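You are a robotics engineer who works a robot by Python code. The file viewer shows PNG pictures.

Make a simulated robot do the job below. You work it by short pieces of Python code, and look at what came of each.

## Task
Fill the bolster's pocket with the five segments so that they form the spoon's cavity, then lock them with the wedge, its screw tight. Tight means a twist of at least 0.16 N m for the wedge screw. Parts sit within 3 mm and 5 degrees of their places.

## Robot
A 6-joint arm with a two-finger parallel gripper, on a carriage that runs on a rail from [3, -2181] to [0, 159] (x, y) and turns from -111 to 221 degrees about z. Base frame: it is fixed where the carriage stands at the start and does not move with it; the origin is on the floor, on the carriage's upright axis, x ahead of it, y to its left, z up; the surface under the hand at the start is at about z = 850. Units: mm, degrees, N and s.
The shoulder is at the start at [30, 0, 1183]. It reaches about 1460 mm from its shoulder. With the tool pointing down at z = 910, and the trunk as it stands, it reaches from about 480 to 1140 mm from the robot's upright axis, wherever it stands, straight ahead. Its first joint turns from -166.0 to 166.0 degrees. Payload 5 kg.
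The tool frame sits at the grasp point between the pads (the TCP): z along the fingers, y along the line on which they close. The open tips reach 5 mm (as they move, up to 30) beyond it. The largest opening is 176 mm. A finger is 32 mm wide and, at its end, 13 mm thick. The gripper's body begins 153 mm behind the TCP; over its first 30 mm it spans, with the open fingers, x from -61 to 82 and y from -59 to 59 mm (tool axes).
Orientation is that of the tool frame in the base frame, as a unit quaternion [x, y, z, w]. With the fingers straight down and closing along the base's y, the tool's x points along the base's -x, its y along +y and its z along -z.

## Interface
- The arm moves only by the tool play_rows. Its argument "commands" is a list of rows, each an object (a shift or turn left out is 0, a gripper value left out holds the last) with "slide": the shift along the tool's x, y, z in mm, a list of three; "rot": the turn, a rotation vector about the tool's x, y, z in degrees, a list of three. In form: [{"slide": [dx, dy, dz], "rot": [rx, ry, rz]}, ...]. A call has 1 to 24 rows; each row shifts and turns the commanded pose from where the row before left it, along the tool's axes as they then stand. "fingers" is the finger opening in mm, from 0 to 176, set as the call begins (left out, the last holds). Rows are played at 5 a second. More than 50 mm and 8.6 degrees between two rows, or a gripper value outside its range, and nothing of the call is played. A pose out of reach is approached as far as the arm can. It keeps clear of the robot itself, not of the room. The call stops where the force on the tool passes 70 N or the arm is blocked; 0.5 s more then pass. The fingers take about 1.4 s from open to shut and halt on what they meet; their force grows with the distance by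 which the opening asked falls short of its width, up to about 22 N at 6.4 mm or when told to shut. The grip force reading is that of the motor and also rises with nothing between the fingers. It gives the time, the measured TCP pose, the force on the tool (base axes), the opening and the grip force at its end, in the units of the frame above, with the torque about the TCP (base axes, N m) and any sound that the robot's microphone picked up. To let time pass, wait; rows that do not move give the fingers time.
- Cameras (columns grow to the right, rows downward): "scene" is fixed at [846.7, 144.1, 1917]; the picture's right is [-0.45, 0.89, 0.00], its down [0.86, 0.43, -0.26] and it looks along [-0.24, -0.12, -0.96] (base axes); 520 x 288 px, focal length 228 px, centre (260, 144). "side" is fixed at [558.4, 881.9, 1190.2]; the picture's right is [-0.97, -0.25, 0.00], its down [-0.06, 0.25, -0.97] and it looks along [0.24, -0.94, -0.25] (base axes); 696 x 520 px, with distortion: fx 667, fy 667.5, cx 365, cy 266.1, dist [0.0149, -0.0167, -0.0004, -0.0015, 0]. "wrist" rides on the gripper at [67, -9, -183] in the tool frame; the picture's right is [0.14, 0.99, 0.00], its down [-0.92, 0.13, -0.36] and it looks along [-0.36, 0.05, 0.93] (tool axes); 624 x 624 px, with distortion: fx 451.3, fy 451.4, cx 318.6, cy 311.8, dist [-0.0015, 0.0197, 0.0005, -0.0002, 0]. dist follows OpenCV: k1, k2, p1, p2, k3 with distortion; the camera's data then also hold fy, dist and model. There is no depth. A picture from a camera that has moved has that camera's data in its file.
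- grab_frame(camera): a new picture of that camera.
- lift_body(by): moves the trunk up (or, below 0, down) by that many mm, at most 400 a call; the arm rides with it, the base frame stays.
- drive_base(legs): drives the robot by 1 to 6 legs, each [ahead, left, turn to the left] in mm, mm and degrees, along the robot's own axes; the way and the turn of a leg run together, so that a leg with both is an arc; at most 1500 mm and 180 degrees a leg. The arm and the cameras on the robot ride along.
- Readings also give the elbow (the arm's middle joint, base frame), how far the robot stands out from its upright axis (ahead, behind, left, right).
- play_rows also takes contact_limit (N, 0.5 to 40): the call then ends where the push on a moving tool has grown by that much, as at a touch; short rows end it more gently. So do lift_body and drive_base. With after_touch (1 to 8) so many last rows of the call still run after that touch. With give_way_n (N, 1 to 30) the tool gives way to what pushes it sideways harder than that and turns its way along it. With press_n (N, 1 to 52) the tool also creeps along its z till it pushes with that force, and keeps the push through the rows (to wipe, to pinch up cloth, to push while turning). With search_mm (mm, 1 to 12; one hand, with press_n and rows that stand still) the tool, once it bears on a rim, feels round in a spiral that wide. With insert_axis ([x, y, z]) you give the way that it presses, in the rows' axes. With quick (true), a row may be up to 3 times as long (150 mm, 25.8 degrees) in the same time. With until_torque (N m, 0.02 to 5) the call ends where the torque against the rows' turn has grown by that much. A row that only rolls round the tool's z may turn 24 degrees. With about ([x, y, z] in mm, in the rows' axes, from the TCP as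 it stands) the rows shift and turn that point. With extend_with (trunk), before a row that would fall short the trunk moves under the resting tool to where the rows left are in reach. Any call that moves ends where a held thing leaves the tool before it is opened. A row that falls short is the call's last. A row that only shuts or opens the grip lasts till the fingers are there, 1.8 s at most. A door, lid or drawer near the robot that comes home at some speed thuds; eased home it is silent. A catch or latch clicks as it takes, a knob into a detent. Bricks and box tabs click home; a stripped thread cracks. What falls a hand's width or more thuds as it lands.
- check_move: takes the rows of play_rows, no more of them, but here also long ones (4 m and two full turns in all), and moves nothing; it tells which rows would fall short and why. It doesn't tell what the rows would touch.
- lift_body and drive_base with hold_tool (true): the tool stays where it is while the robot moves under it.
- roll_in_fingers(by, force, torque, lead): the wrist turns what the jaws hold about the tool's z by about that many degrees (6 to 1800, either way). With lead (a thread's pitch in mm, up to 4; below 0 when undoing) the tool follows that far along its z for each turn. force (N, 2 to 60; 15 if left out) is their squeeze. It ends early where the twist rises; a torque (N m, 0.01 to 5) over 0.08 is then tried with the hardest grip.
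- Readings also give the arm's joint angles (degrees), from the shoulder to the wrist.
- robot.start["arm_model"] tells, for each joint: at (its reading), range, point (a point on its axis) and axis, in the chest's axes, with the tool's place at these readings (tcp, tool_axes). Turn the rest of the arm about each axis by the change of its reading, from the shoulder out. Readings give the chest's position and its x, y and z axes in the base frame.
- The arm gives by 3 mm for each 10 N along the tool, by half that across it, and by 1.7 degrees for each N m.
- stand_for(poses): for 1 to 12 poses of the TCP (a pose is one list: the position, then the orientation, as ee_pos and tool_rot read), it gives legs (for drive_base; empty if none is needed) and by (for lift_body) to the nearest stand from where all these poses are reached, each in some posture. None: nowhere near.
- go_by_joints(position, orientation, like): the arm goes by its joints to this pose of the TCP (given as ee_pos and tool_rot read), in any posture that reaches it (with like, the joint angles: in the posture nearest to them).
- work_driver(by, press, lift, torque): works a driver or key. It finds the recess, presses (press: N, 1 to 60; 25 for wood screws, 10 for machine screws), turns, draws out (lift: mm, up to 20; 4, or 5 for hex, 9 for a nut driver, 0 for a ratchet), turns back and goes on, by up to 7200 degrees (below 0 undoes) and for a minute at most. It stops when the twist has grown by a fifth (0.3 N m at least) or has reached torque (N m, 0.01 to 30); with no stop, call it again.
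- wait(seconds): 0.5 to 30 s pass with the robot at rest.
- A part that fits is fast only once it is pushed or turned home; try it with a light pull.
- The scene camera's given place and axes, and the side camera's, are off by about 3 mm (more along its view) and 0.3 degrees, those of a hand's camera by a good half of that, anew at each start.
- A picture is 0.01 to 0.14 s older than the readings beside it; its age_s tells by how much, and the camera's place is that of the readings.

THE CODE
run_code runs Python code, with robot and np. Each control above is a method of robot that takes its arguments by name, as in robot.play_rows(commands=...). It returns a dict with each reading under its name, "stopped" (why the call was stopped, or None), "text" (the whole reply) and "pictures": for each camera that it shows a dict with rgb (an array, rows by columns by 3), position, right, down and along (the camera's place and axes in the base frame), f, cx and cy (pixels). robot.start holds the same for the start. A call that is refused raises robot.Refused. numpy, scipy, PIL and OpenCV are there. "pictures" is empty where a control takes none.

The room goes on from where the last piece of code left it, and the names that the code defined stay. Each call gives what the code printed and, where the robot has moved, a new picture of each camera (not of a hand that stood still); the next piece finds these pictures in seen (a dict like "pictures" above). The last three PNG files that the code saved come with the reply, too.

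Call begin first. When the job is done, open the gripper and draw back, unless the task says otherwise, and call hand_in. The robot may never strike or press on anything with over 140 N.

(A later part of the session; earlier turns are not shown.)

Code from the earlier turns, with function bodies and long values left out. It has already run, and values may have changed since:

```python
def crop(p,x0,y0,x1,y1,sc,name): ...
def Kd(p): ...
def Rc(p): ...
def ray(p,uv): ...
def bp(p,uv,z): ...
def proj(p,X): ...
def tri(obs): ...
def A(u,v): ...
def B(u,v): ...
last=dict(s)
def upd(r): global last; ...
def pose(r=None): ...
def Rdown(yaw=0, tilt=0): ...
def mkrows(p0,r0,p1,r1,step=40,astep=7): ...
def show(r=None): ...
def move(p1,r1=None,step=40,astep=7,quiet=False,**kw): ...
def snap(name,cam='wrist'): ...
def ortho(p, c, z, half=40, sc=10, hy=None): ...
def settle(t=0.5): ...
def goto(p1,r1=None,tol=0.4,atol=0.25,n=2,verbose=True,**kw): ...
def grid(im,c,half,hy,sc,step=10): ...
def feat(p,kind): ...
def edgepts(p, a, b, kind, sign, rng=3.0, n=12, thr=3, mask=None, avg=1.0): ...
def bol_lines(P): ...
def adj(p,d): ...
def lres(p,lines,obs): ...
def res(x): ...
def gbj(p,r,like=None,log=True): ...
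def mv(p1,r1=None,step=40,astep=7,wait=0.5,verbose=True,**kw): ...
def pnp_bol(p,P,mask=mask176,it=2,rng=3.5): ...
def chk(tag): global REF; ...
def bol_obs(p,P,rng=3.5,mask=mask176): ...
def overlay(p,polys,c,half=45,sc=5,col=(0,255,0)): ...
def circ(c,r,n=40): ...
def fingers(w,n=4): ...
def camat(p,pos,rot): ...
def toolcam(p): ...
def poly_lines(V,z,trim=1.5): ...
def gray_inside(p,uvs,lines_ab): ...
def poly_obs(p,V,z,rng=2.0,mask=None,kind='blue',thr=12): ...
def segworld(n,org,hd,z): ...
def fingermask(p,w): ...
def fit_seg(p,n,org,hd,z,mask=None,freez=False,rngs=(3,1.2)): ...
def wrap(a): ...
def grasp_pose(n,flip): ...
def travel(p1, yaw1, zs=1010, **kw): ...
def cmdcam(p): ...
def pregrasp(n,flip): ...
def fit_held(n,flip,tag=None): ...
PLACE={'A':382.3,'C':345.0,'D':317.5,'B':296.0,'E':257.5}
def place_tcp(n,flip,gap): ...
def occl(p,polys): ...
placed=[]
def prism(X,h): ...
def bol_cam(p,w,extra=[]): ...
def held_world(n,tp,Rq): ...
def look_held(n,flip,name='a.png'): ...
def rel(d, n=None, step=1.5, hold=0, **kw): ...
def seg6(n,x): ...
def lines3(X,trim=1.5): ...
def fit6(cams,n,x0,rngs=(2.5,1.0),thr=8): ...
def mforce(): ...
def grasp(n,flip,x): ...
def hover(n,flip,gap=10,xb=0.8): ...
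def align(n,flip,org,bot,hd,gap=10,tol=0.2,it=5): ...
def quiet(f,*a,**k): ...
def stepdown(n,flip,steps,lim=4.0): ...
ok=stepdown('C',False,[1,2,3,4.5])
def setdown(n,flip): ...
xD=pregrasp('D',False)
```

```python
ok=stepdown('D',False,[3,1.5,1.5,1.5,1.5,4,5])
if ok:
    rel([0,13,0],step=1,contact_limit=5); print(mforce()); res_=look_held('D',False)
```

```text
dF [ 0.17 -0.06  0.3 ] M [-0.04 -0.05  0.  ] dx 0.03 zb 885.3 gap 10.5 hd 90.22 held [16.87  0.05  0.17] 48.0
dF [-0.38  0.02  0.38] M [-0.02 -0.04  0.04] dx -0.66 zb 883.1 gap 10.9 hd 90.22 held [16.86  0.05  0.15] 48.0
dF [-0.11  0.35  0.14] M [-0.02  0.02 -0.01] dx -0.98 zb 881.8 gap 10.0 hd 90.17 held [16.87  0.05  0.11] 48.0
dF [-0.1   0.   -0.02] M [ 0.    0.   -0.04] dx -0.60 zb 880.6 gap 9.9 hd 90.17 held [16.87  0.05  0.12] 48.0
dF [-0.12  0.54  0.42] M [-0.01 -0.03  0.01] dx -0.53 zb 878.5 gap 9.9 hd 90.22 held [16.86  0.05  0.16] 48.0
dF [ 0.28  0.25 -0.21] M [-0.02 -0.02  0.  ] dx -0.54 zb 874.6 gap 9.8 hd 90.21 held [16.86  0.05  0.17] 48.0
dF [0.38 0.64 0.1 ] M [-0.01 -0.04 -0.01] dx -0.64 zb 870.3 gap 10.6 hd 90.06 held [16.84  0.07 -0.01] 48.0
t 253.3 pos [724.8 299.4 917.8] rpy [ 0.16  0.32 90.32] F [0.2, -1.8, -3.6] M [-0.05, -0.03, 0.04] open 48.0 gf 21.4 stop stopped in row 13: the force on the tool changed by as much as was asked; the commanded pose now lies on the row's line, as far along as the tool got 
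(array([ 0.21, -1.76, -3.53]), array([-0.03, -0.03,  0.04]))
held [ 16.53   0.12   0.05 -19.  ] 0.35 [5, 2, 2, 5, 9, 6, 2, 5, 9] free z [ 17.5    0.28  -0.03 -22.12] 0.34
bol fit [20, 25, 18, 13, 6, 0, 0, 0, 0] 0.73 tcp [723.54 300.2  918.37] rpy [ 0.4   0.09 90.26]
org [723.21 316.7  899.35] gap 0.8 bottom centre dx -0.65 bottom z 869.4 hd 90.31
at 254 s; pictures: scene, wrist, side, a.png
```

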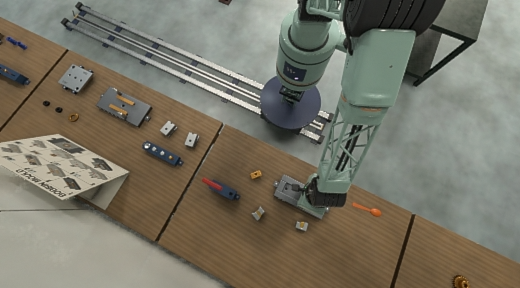

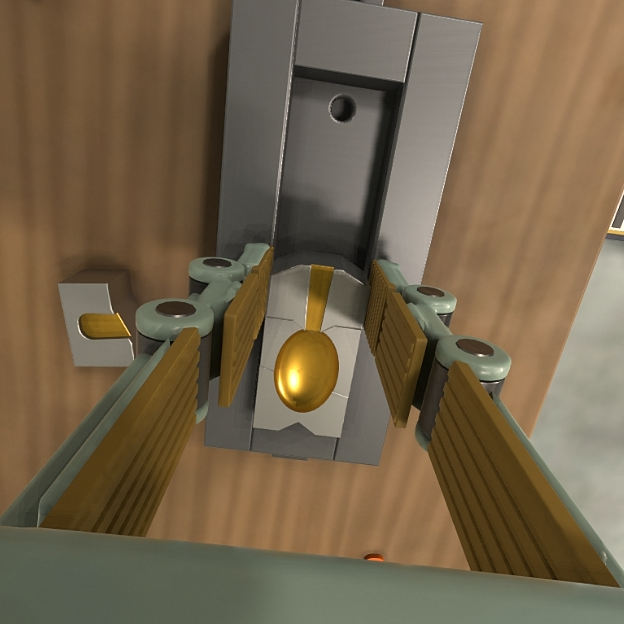

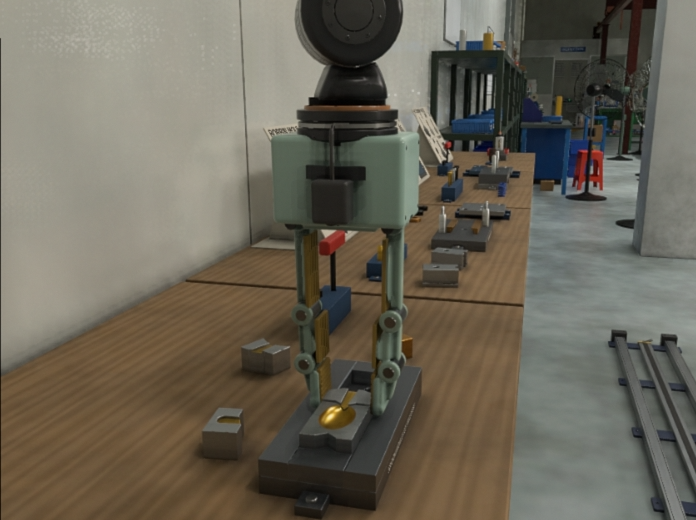

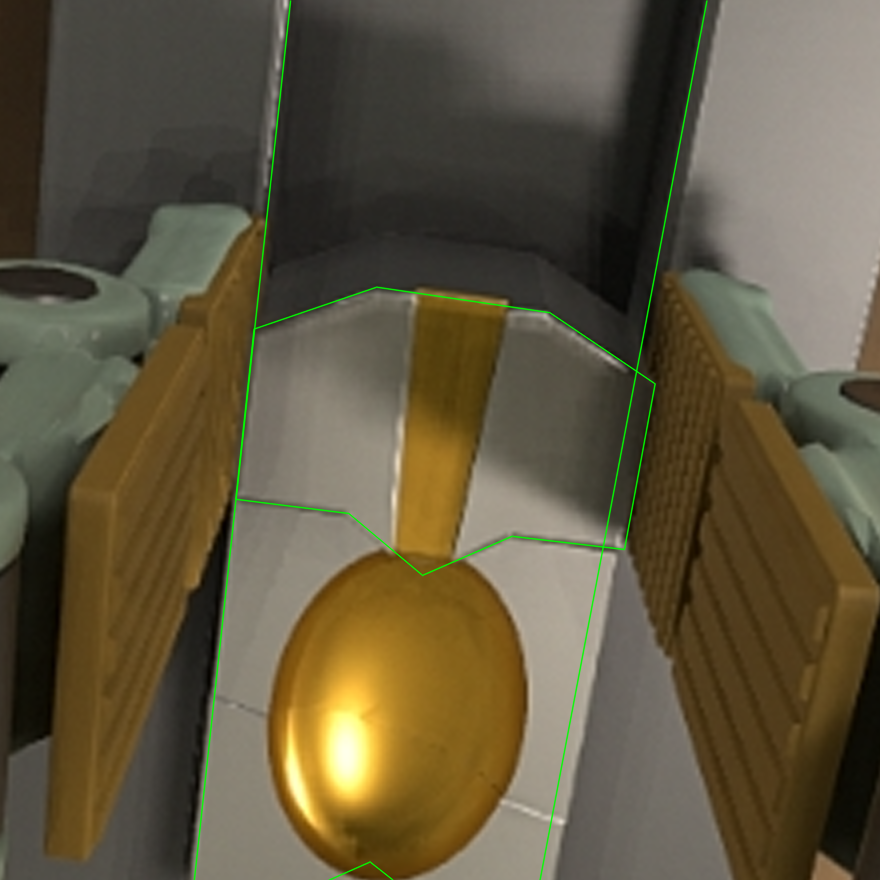

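```python
setdown('D',False)
xB=pregrasp('B',False)
```

```text
t 255.5 pos [724.2 300.4 915.3] rpy [ 0.32  0.16 90.16] F [0.5, -0.3, -2.6] M [-0.02, 0.03, -0.01] open 48.0 gf 21.7 stop stopped in row 5: the force on the tool changed by as much as was asked; the commanded pose now lies on the row's line, as far along as the tool got 
(array([ 0.28, -0.06, -3.01]), array([-0.03,  0.  ,  0.  ]))
held [ 16.64   0.14   0.08 -19.  ] 0.33 [5, 2, 2, 5, 9, 6, 2, 5, 9] free z [ 17.48   0.3    0.05 -21.54] 0.29
bol fit [20, 28, 18, 12, 6, 0, 0, 0, 0] 1.08 tcp [723.59 299.98 916.16] rpy [ 0.42  0.02 90.23]
org [723.24 316.61 897.16] gap 0.89 bottom centre dx -0.63 bottom z 867.2 hd 90.31
t 257.2 pos [724.2 300.3 915.3] rpy [-0.32  0.   90.24] F [0.0, 0.0, -0.6] M [0.0, 0.02, -0.02] open 61.5 gf 0.2 stop None 
t 258.4 pos [724.1 299.5 955.4] rpy [-0.41 -0.08 90.24] F [0.1, -0.1, -0.1] M [0.04, -0.01, 0.01] open 61.5 gf 0.1 stop None 
t 268.6 pos [873.  151.9 923.7] rpy [  -0.32   -0.07 -113.67] F [-0.5, 0.1, -0.5] M [0.01, -0.01, 0.0] open 69.7 gf 0.1 stop None 
fit [ 867.61  136.97 -114.    879.4 ] 0.47251960581252306 [13, 5, 2, 5, 17, 6, 2, 6] was [866.72 136.05] -113.71045605120995
at 269 s; pictures: scene, wrist, side, b.png, a.png
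```

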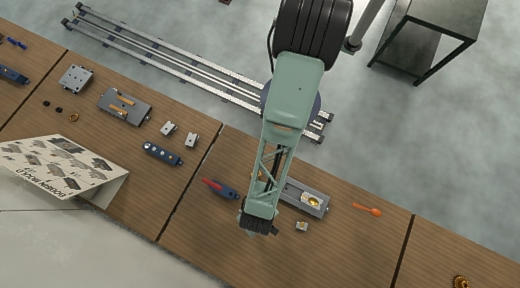

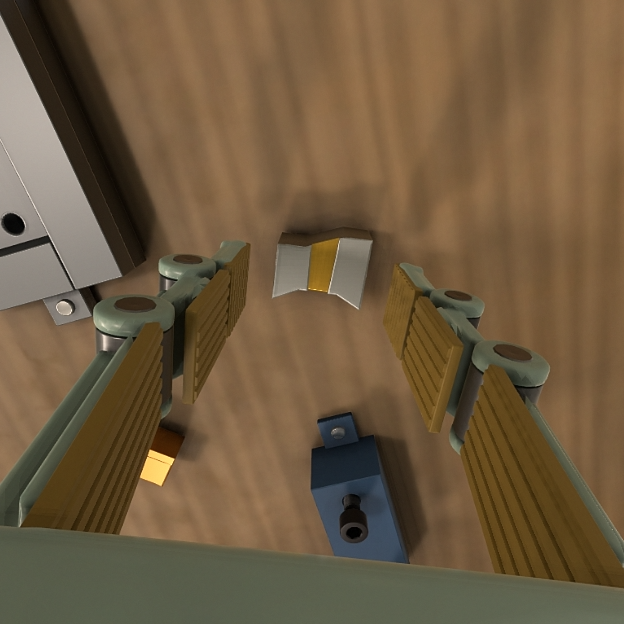

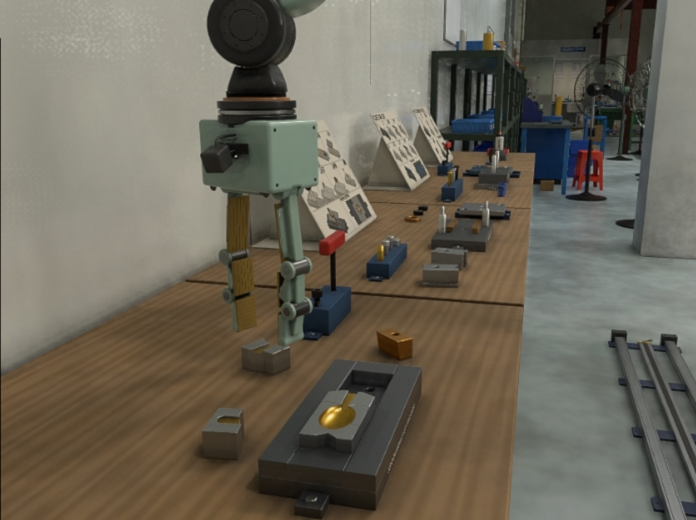

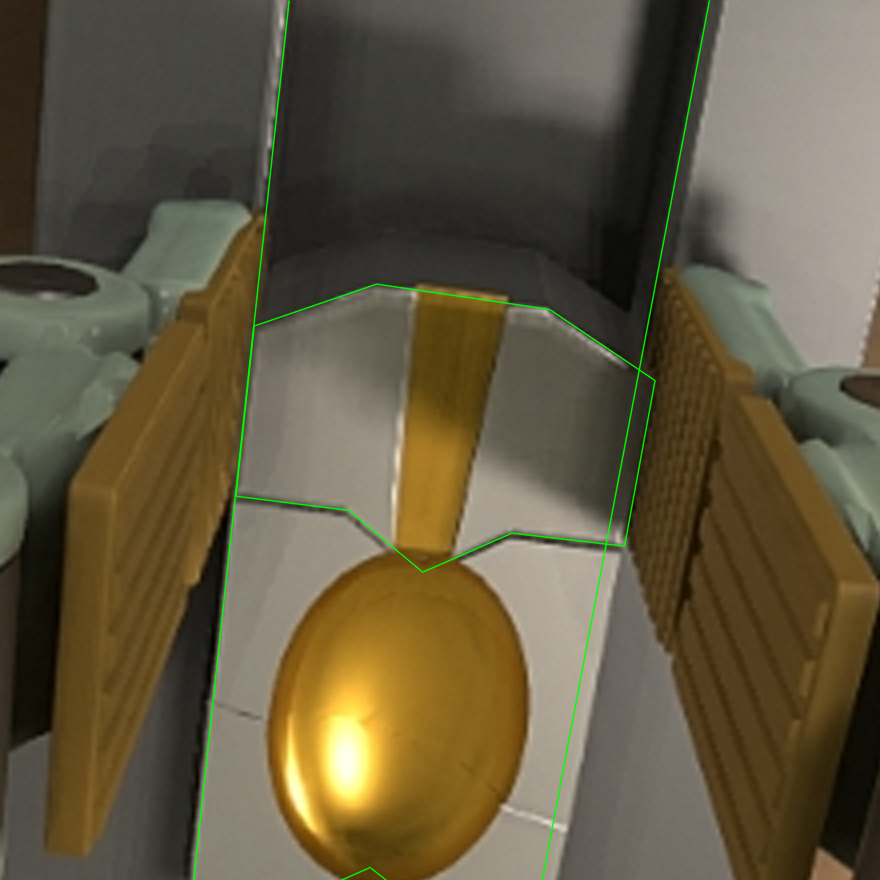

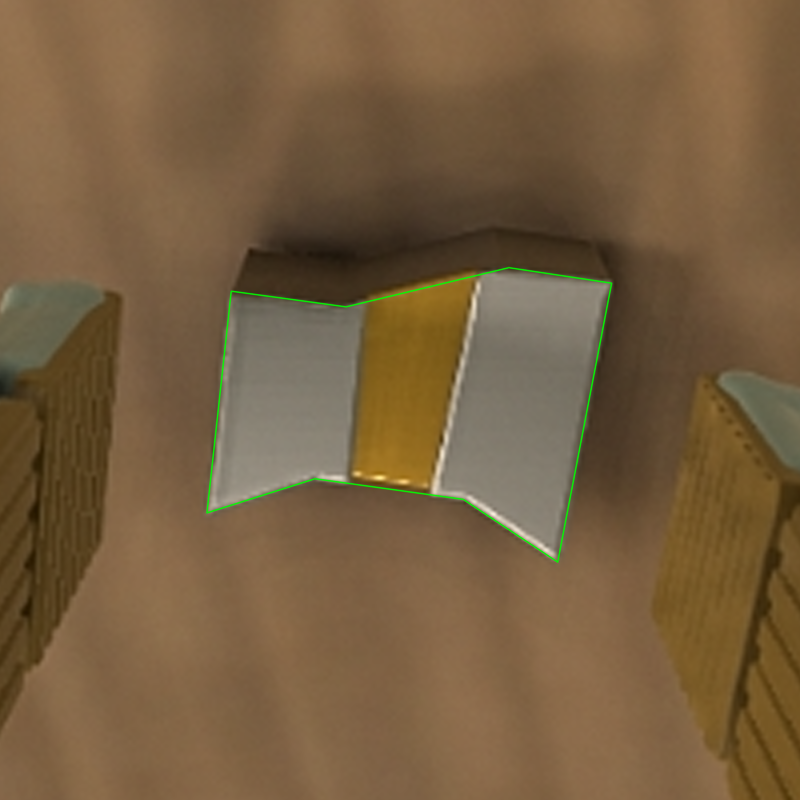

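```python
PLACE['B']=295.4; PLACE['E']=256.9
grasp('B',False,xB)
if last['opening']>40:
    res_=hover('B',False,xb=1.2)
    res_=align('B',False,*res_,tol=0.6,it=3)
```

```text
t 269.9 pos [874.5 153.3 897.4] rpy [  -0.32   -0.07 -113.67] F [0.1, 0.5, 0.0] M [-0.01, 0.01, -0.01] open 69.7 gf 0.0 stop None 
t 272.7 pos [874.6 153.2 897.6] rpy [  -0.16   -0.03 -114.18] F [0.1, 0.1, 1.0] M [-0.02, 0.02, -0.01] open 47.9 gf 21.3 stop None 
t 274.1 pos [873.2 152.  948.6] rpy [  -0.16   -0.03 -114.18] F [-0.5, -0.1, -3.5] M [-0.01, 0.01, -0.03] open 47.9 gf 21.7 stop None 
held [ 17.39  -0.62   0.08 -19.  ] 0.53 [13, 4, 1, 5, 17, 6, 2, 6] free z [ 18.48  -0.31  -0.06 -22.56] 0.25
t 284.6 pos [724.4 268.6 936.6] rpy [-0.08  0.08 89.84] F [-0.4, 0.3, -3.6] M [0.05, -0.03, 0.01] open 47.9 gf 21.8 stop None 
held [ 17.37   0.06   0.36 -19.  ] 0.47 [13, 5, 1, 5, 16, 6, 2, 6] free z [ 18.35   0.33   0.24 -22.35] 0.27
bol fit [21, 36, 14, 32, 0, 0, 0, 0, 0] 0.76 tcp [722.86 268.45 937.18] rpy [ 0.16 -0.16 90.13]
org [722.7  285.87 918.23] gap 9.53 bottom centre dx -1.06 bottom z 888.2 hd 90.49
t 285.6 pos [726.6 267.7 937.2] rpy [-0.08  0.08 89.6 ] F [-0.2, -0.5, -3.3] M [0.04, 0.01, 0.01] open 47.9 gf 22.2 stop None 
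held [ 17.39   0.01   0.31 -19.  ] 0.51 [13, 5, 1, 5, 17, 6, 2, 6] free z [ 18.36   0.3    0.18 -22.33] 0.29
bol fit [19, 37, 14, 32, 0, 0, 0, 0, 0] 0.55 tcp [724.06 268.07 937.23] rpy [ 0.01 -0.15 89.63]
org [724.16 285.51 918.28] gap 9.89 bottom centre dx 0.38 bottom z 888.2 hd 89.94
at 286 s; pictures: scene, wrist, side, b.png, a.png
```

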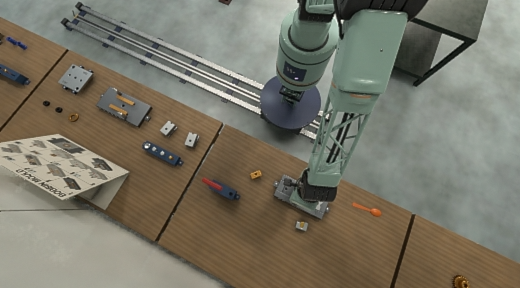

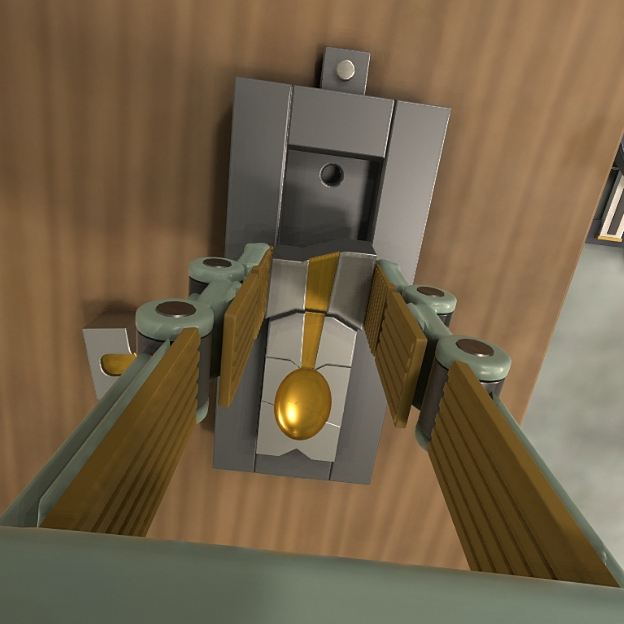

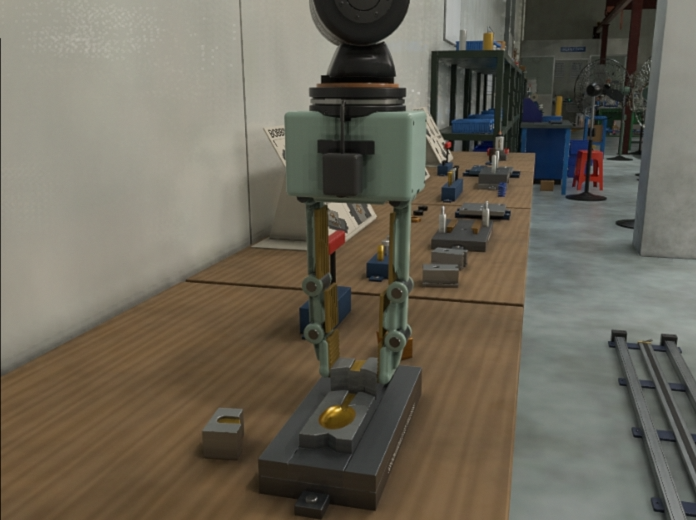

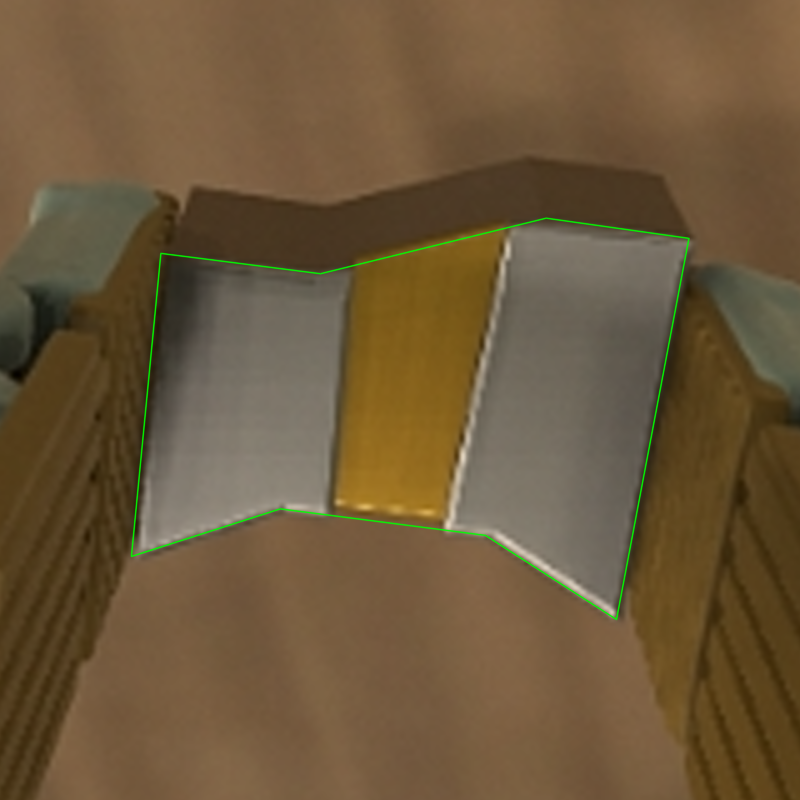

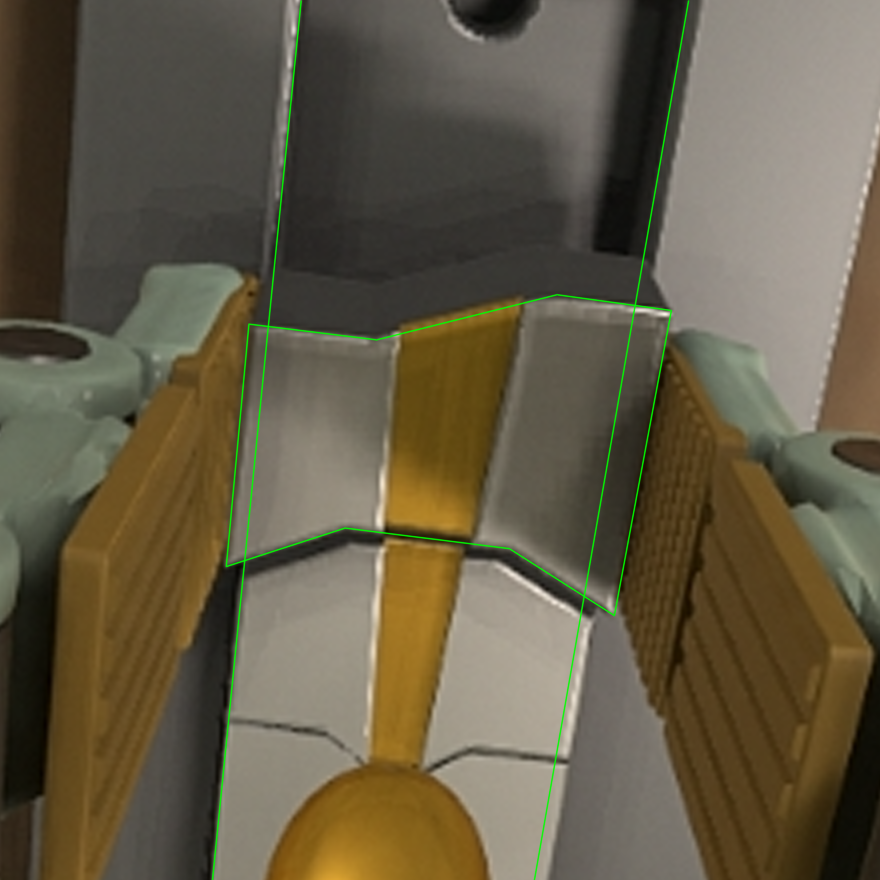

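```python
ok=stepdown('B',False,[3,1.5,1.5,1.5,1.5,4,5])
if ok:
    rel([0,16,0],step=1,contact_limit=8); print(mforce()); res_=look_held('B',False)
```

```text
dF [-0.08 -0.4  -0.24] M [ 0.04 -0.02 -0.01] dx -0.18 zb 885.0 gap 9.8 hd 89.91 held [17.4   0.02  0.27] 47.9
dF [ 0.1  -0.05 -0.04] M [ 0.04 -0.04  0.  ] dx -0.15 zb 883.6 gap 9.8 hd 89.97 held [17.38  0.05  0.33] 47.9
dF [-0.06 -0.05 -0.03] M [-0.01 -0.01 -0.01] dx 0.06 zb 882.3 gap 9.8 hd 89.96 held [17.37  0.04  0.33] 47.9
dF [-0.49  0.04  0.13] M [-0.01  0.04 -0.03] dx -0.03 zb 879.8 gap 9.8 hd 89.89 held [17.39  0.01  0.25] 47.9
dF [-0.33 -0.07  0.47] M [ 0.01 -0.01 -0.02] dx -0.03 zb 878.8 gap 9.8 hd 89.92 held [17.4   0.01  0.28] 47.9
dF [-0.27 -0.13  0.01] M [0.01 0.02 0.02] dx -0.10 zb 874.9 gap 9.4 hd 89.96 held [17.38  0.04  0.31] 47.9
dF [-0.52 -0.45 -0.06] M [-0.02 -0.03  0.04] dx -0.23 zb 868.8 gap 9.4 hd 89.89 held [17.39  0.09  0.2 ] 47.9
t 299.8 pos [724.3 277.6 917.8] rpy [-0.    0.16 89.84] F [-0.5, -3.8, -3.8] M [-0.11, 0.01, 0.16] open 47.9 gf 21.2 stop stopped in row 14: the force on the tool changed by as much as was asked; the commanded pose now lies on the row's line, as far along as the tool got 
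(array([-0.56, -3.52, -3.39]), array([-0.08, -0.02,  0.12]))
held [ 17.09   0.08   0.14 -19.  ] 0.31 [13, 5, 1, 5, 17, 5, 2, 6] free z [ 18.1    0.32  -0.02 -22.41] 0.26
bol fit [20, 36, 15, 32, 6, 0, 0, 0, 0] 0.83 tcp [723.44 277.66 918.12] rpy [ 0.17 -0.02 89.85]
org [723.35 294.76 899.13] gap 0.64 bottom centre dx -0.47 bottom z 869.1 hd 89.98
at 300 s; pictures: scene, wrist, side, a.png
```

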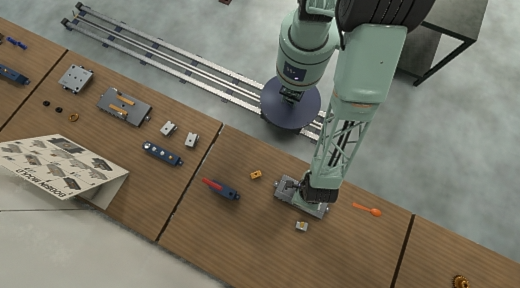

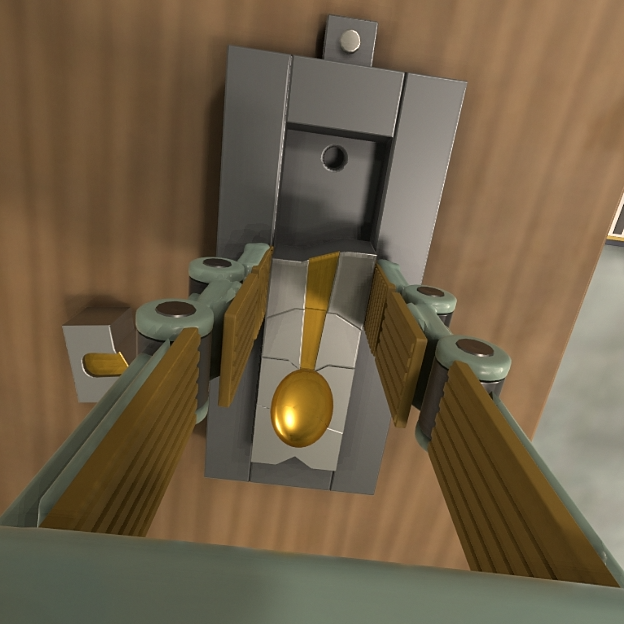

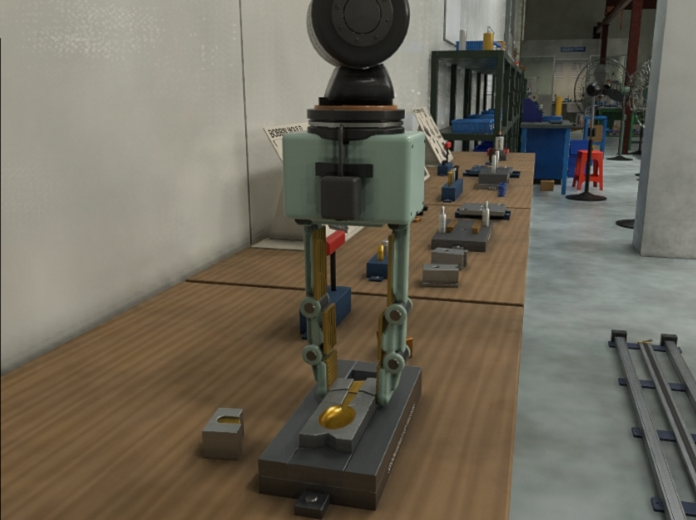

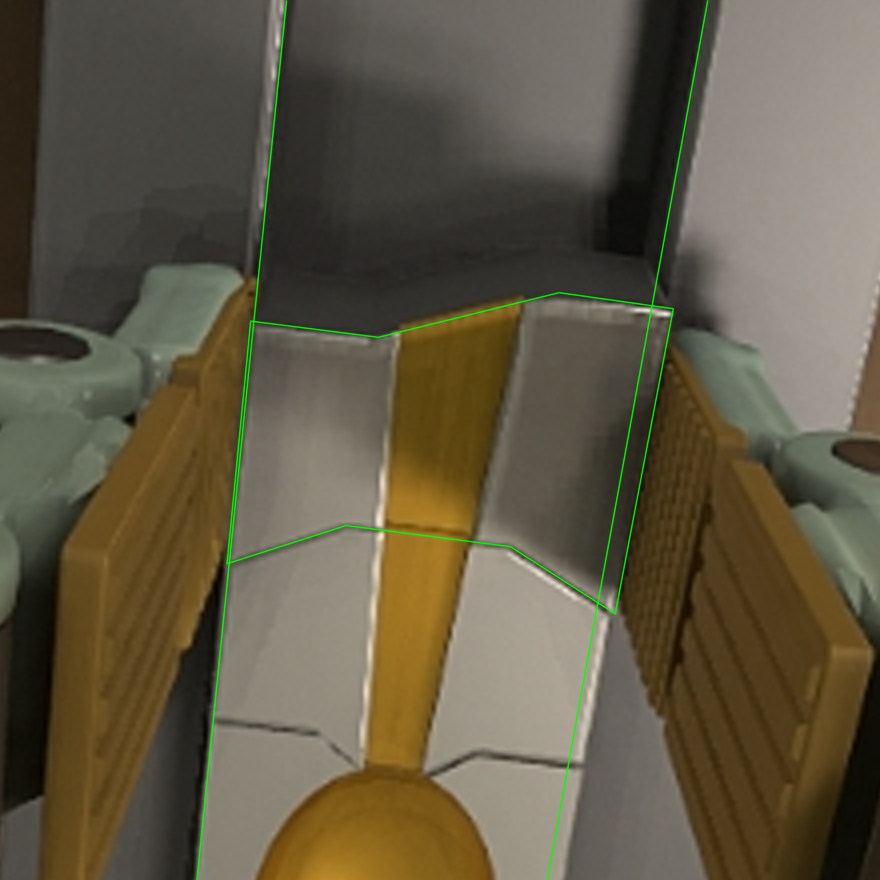

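```python
setdown('B',False)
PLACE['E']=256.4
xE=pregrasp('E',True)
```

```text
t 301.8 pos [723.7 277.7 916.3] rpy [-0.16 -0.   89.6 ] F [-1.8, -0.6, -3.6] M [-0.01, 0.06, 0.05] open 47.9 gf 21.0 stop stopped in row 4: the force on the tool changed by as much as was asked; the commanded pose now lies on the row's line, as far along as the tool got 
(array([-1.08, -0.76, -3.23]), array([-0.03,  0.01,  0.07]))
held [ 17.26   0.15   0.32 -19.  ] 0.34 [13, 5, 1, 5, 17, 6, 2, 6] free z [ 18.15   0.36   0.17 -21.9 ] 0.19
bol fit [19, 36, 14, 32, 6, 0, 0, 0, 0] 0.91 tcp [723.84 277.41 916.23] rpy [ 0.33 -0.05 89.68]
org [723.68 294.69 897.25] gap 0.71 bottom centre dx -0.26 bottom z 867.2 hd 90.0
t 303.5 pos [723.9 277.8 916.3] rpy [-0.16 -0.   89.6 ] F [0.3, -0.5, -0.5] M [-0.03, 0.01, 0.03] open 61.6 gf 0.1 stop None 
t 304.7 pos [724.9 276.3 957. ] rpy [-0.24 -0.08 89.6 ] F [-0.4, -0.6, 0.0] M [-0.01, 0.03, 0.0] open 61.6 gf 0.0 stop None 
t 310.6 pos [845.  343.9 924.3] rpy [ 0.33 -0.25  7.8 ] F [0.4, -0.2, 0.5] M [0.01, 0.02, 0.01] open 69.7 gf 0.1 stop None 
fit [ 828.05  341.77 -172.12  879.4 ] 0.17237868757456487 [6, 1, 5, 15, 22, 11] was [827.51 341.63] -172.31503114628853
at 311 s; pictures: scene, wrist, side, b.png, a.png
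```

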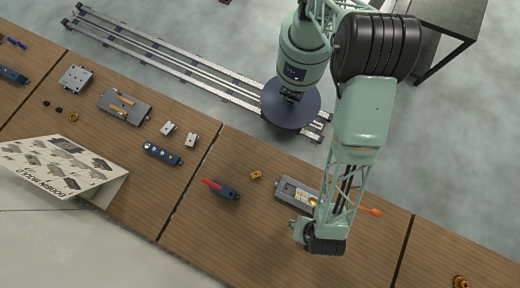

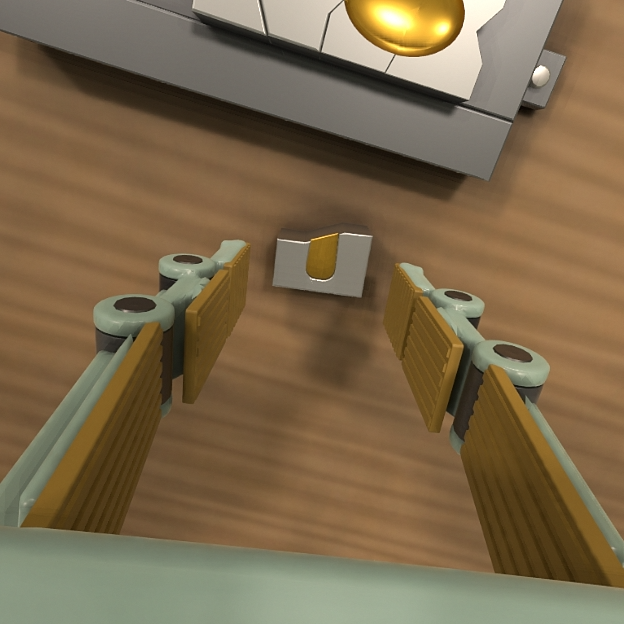

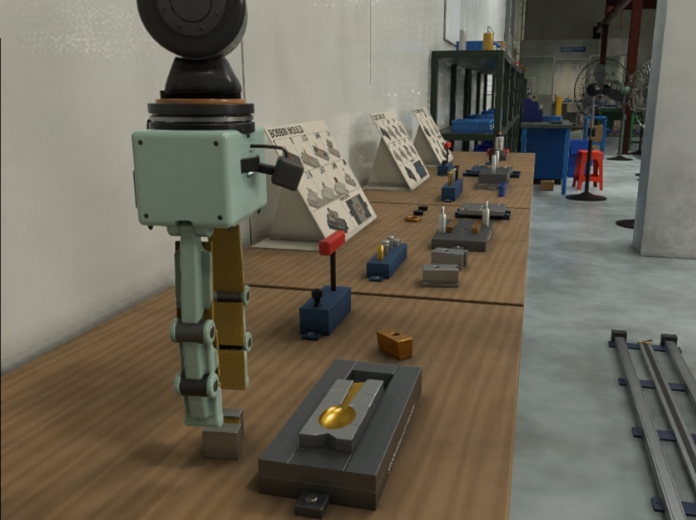

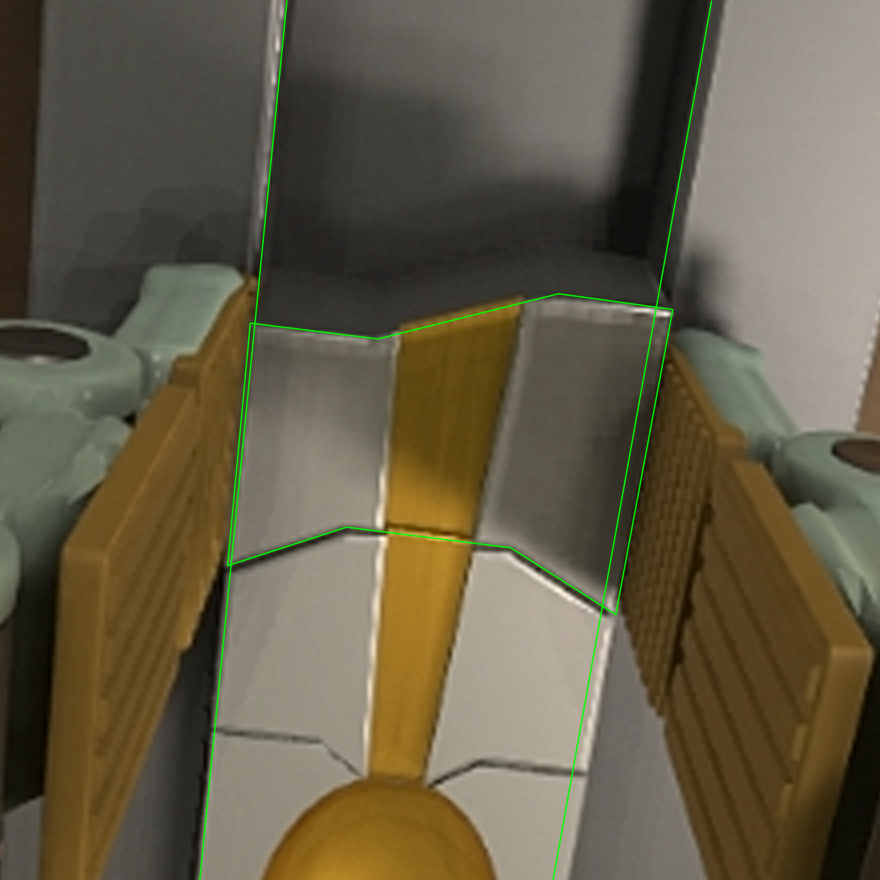

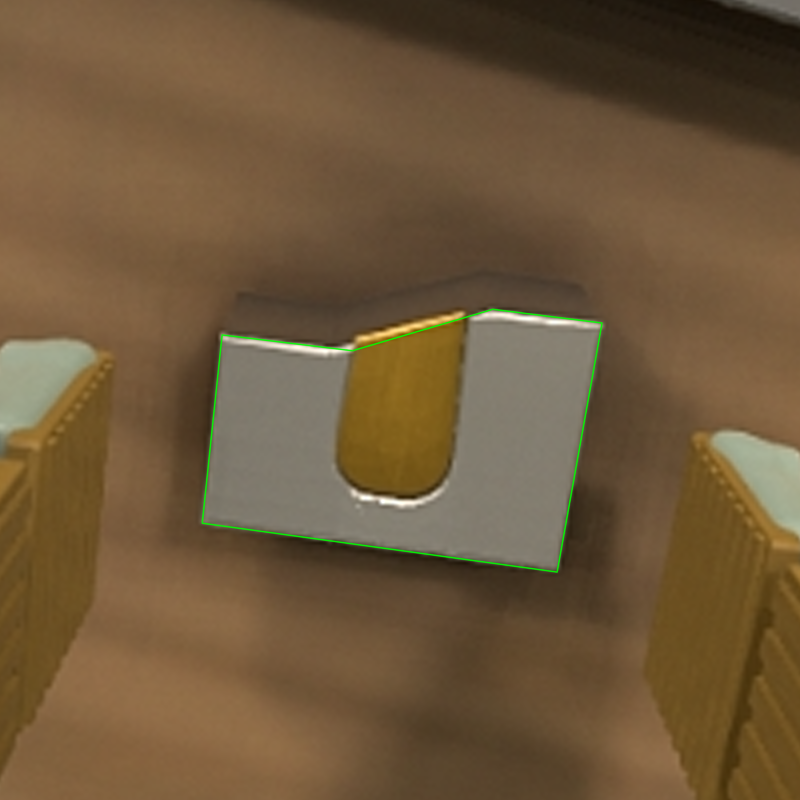

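```python
grasp('E',True,xE)
if last['opening']>40:
    res_=hover('E',True,gap=8,xb=0.5)
    res_=align('E',True,*res_,gap=8,tol=0.6,it=3)
```

```text
t 311.9 pos [844.3 343.4 897.9] rpy [ 0.33 -0.25  7.8 ] F [1.2, -0.5, -0.5] M [-0.01, -0.02, 0.02] open 69.7 gf 0.0 stop None 
t 314.7 pos [844.3 343.5 897.9] rpy [ 0.21 -0.24  7.8 ] F [-0.3, 0.2, 0.9] M [0.06, 0.01, 0.04] open 48.0 gf 21.7 stop None 
t 316.1 pos [843.9 344.5 949.9] rpy [0.01 0.11 7.8 ] F [0.2, -0.5, -3.4] M [0.01, -0.05, 0.0] open 48.0 gf 21.1 stop None 
held [-16.56  -0.31 179.92 -19.  ] 0.47 [6, 1, 5, 15, 20, 11] free z [-16.12  -0.19 179.83 -20.5 ] 0.43
t 322.4 pos [725.2 230.3 936.8] rpy [  0.08   0.08 -89.84] F [0.6, -0.4, -3.1] M [-0.02, 0.0, -0.02] open 48.0 gf 21.8 stop None 
held [-16.54  -0.54 180.28 -19.  ] 0.42 [6, 1, 5, 15, 22, 11] free z [-15.89  -0.38 180.21 -21.05] 0.35
bol fit [19, 0, 22, 17, 0, 0, 0, 0, 0] 0.63 tcp [723.82 230.6  936.48] rpy [ -0.03  -0.08 -89.76]
org [723.21 247.11 917.46] gap 9.29 bottom centre dx -0.46 bottom z 887.5 hd 90.51
t 323.5 pos [725.4 233.5 936.5] rpy [  0.16   0.   -90.32] F [0.8, -0.6, -3.6] M [-0.01, 0.01, 0.01] open 48.0 gf 21.3 stop None 
held [-16.55  -0.54 180.31 -19.  ] 0.42 [6, 1, 5, 15, 22, 11] free z [-15.88  -0.38 180.24 -21.1 ] 0.35
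bol fit [19, 0, 22, 16, 6, 0, 0, 0, 0] 0.5 tcp [724.14 232.05 936.42] rpy [  0.03  -0.11 -90.24]
org [723.68 248.57 917.39] gap 7.83 bottom centre dx -0.05 bottom z 887.4 hd 90.07
at 323 s; pictures: scene, wrist, side, b.png, a.png
```

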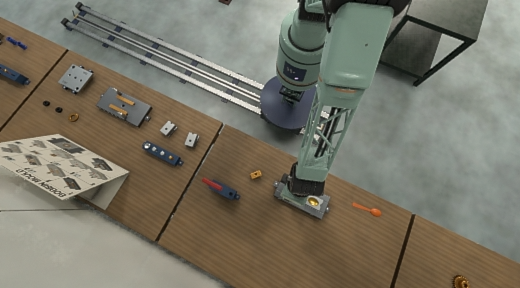

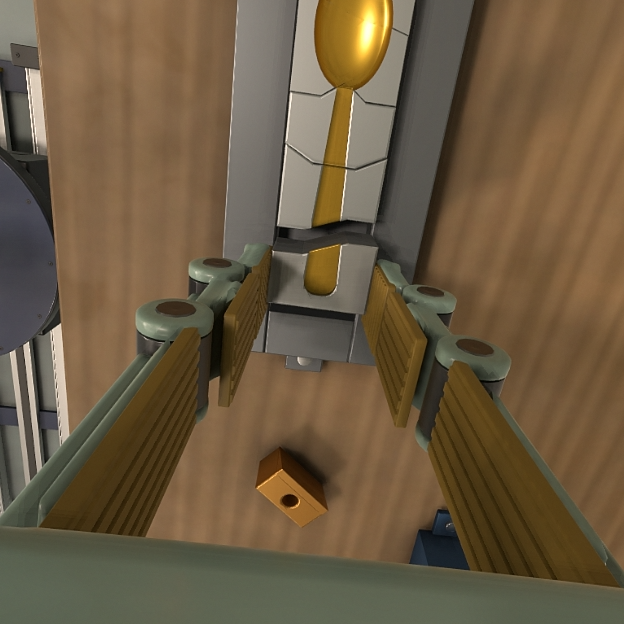

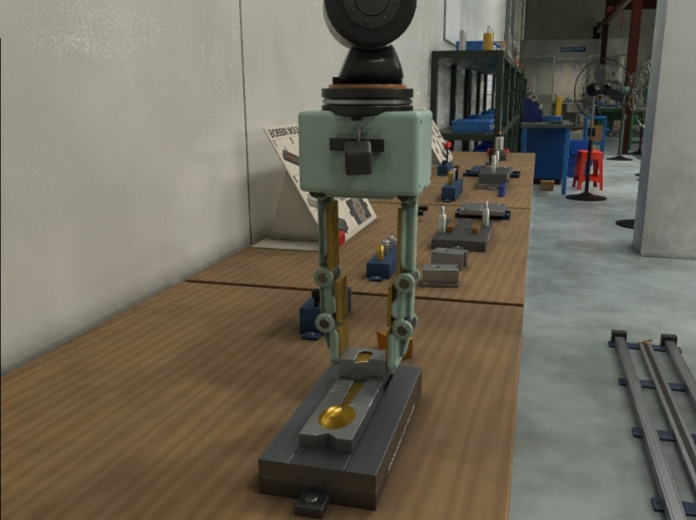

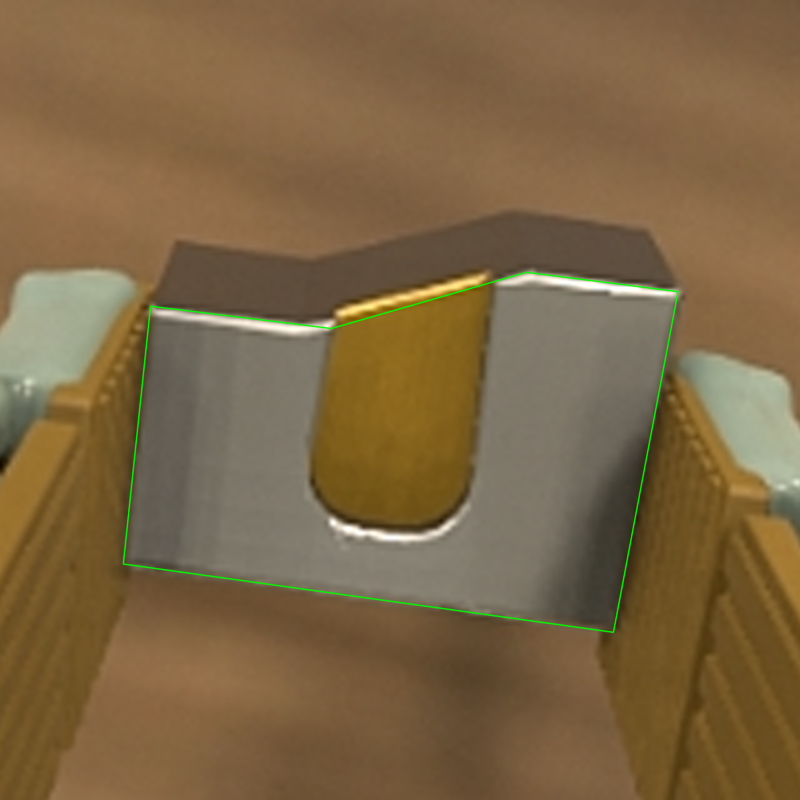

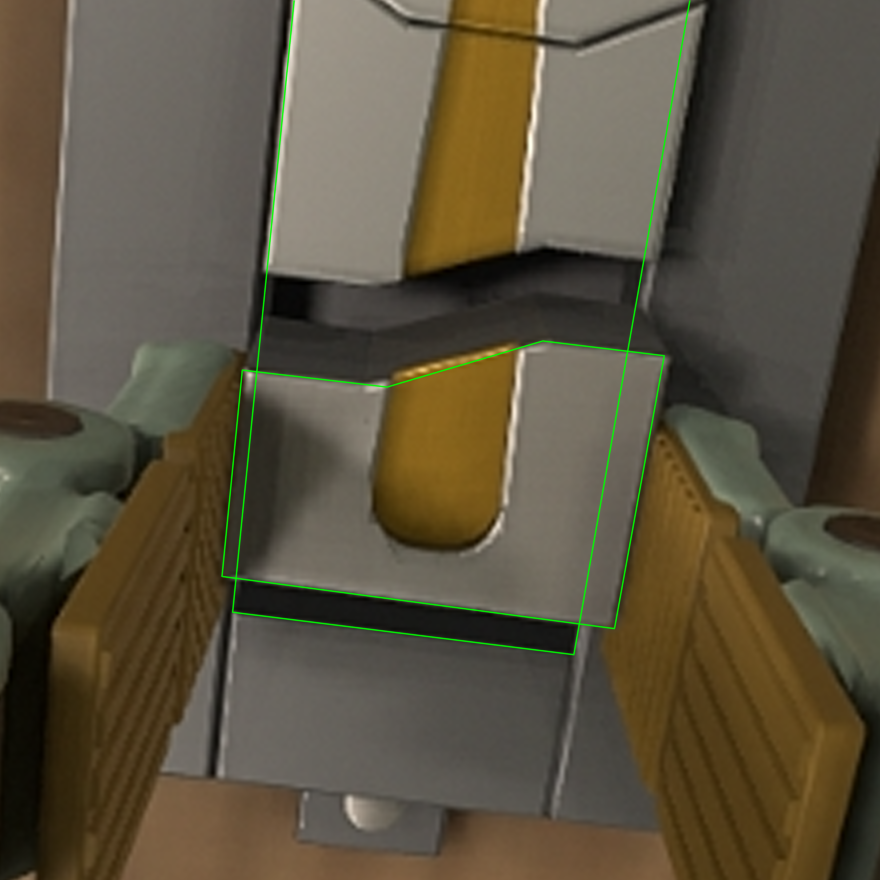

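```python
ok=stepdown('E',True,[2.5,1.5,1.5,1.5,1.5,4,5])
if ok:
    rel([0,15,0],step=1,contact_limit=9); print(mforce()); res_=look_held('E',True)
```

```text
dF [0.44 0.35 0.25] M [-0.03  0.03  0.02] dx 0.09 zb 885.1 gap 7.8 hd 90.04 held [-16.55  -0.54 180.3 ] 48.0
dF [0.   0.52 0.32] M [-0.01  0.03 -0.01] dx 0.16 zb 883.7 gap 7.8 hd 90.01 held [-16.56  -0.47 180.26] 48.0
dF [ 0.04  0.39 -0.03] M [-0.03 -0.02 -0.02] dx 0.17 zb 882.7 gap 7.8 hd 90.01 held [-16.57  -0.47 180.27] 48.0
dF [0.04 0.16 0.08] M [-0.02  0.   -0.01] dx 0.09 zb 881.4 gap 7.4 hd 90.02 held [-16.57  -0.47 180.27] 48.0
dF [ 0.3  -0.17 -0.11] M [-0.04 -0.01  0.02] dx -0.35 zb 879.3 gap 7.8 hd 90.02 held [-16.57  -0.46 180.24] 48.0
dF [0.34 0.35 0.2 ] M [-0.06  0.   -0.01] dx -0.38 zb 875.6 gap 7.9 hd 89.98 held [-16.59  -0.47 180.24] 48.0
dF [ 0.58  0.22 -0.04] M [-0.05  0.02  0.02] dx -0.37 zb 870.1 gap 7.2 hd 90.01 held [-16.56  -0.54 180.25] 48.0
t 336.8 pos [725.4 240.3 919.7] rpy [  0.24  -0.41 -90.  ] F [1.0, -2.4, -3.4] M [-0.07, -0.02, 0.04] open 48.0 gf 20.9 stop stopped in row 12: the force on the tool changed by as much as was asked; the commanded pose now lies on the row's line, as far along as the tool got 
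(array([ 1.63, -3.37, -3.24]), array([-0.11, -0.04,  0.12]))
held [-16.56  -0.55 180.26 -19.  ] 0.43 [6, 1, 5, 15, 22, 11] free z [-16.07  -0.47 180.2  -20.53] 0.4
bol fit [17, 0, 21, 18, 6, 0, 0, 0, 0] 0.42 tcp [723.84 239.11 919.02] rpy [ -0.03  -0.14 -90.45]
org [723.41 255.63 899.98] gap 0.77 bottom centre dx -0.4 bottom z 870.0 hd 89.81
at 337 s; pictures: scene, wrist, side, a.png
```

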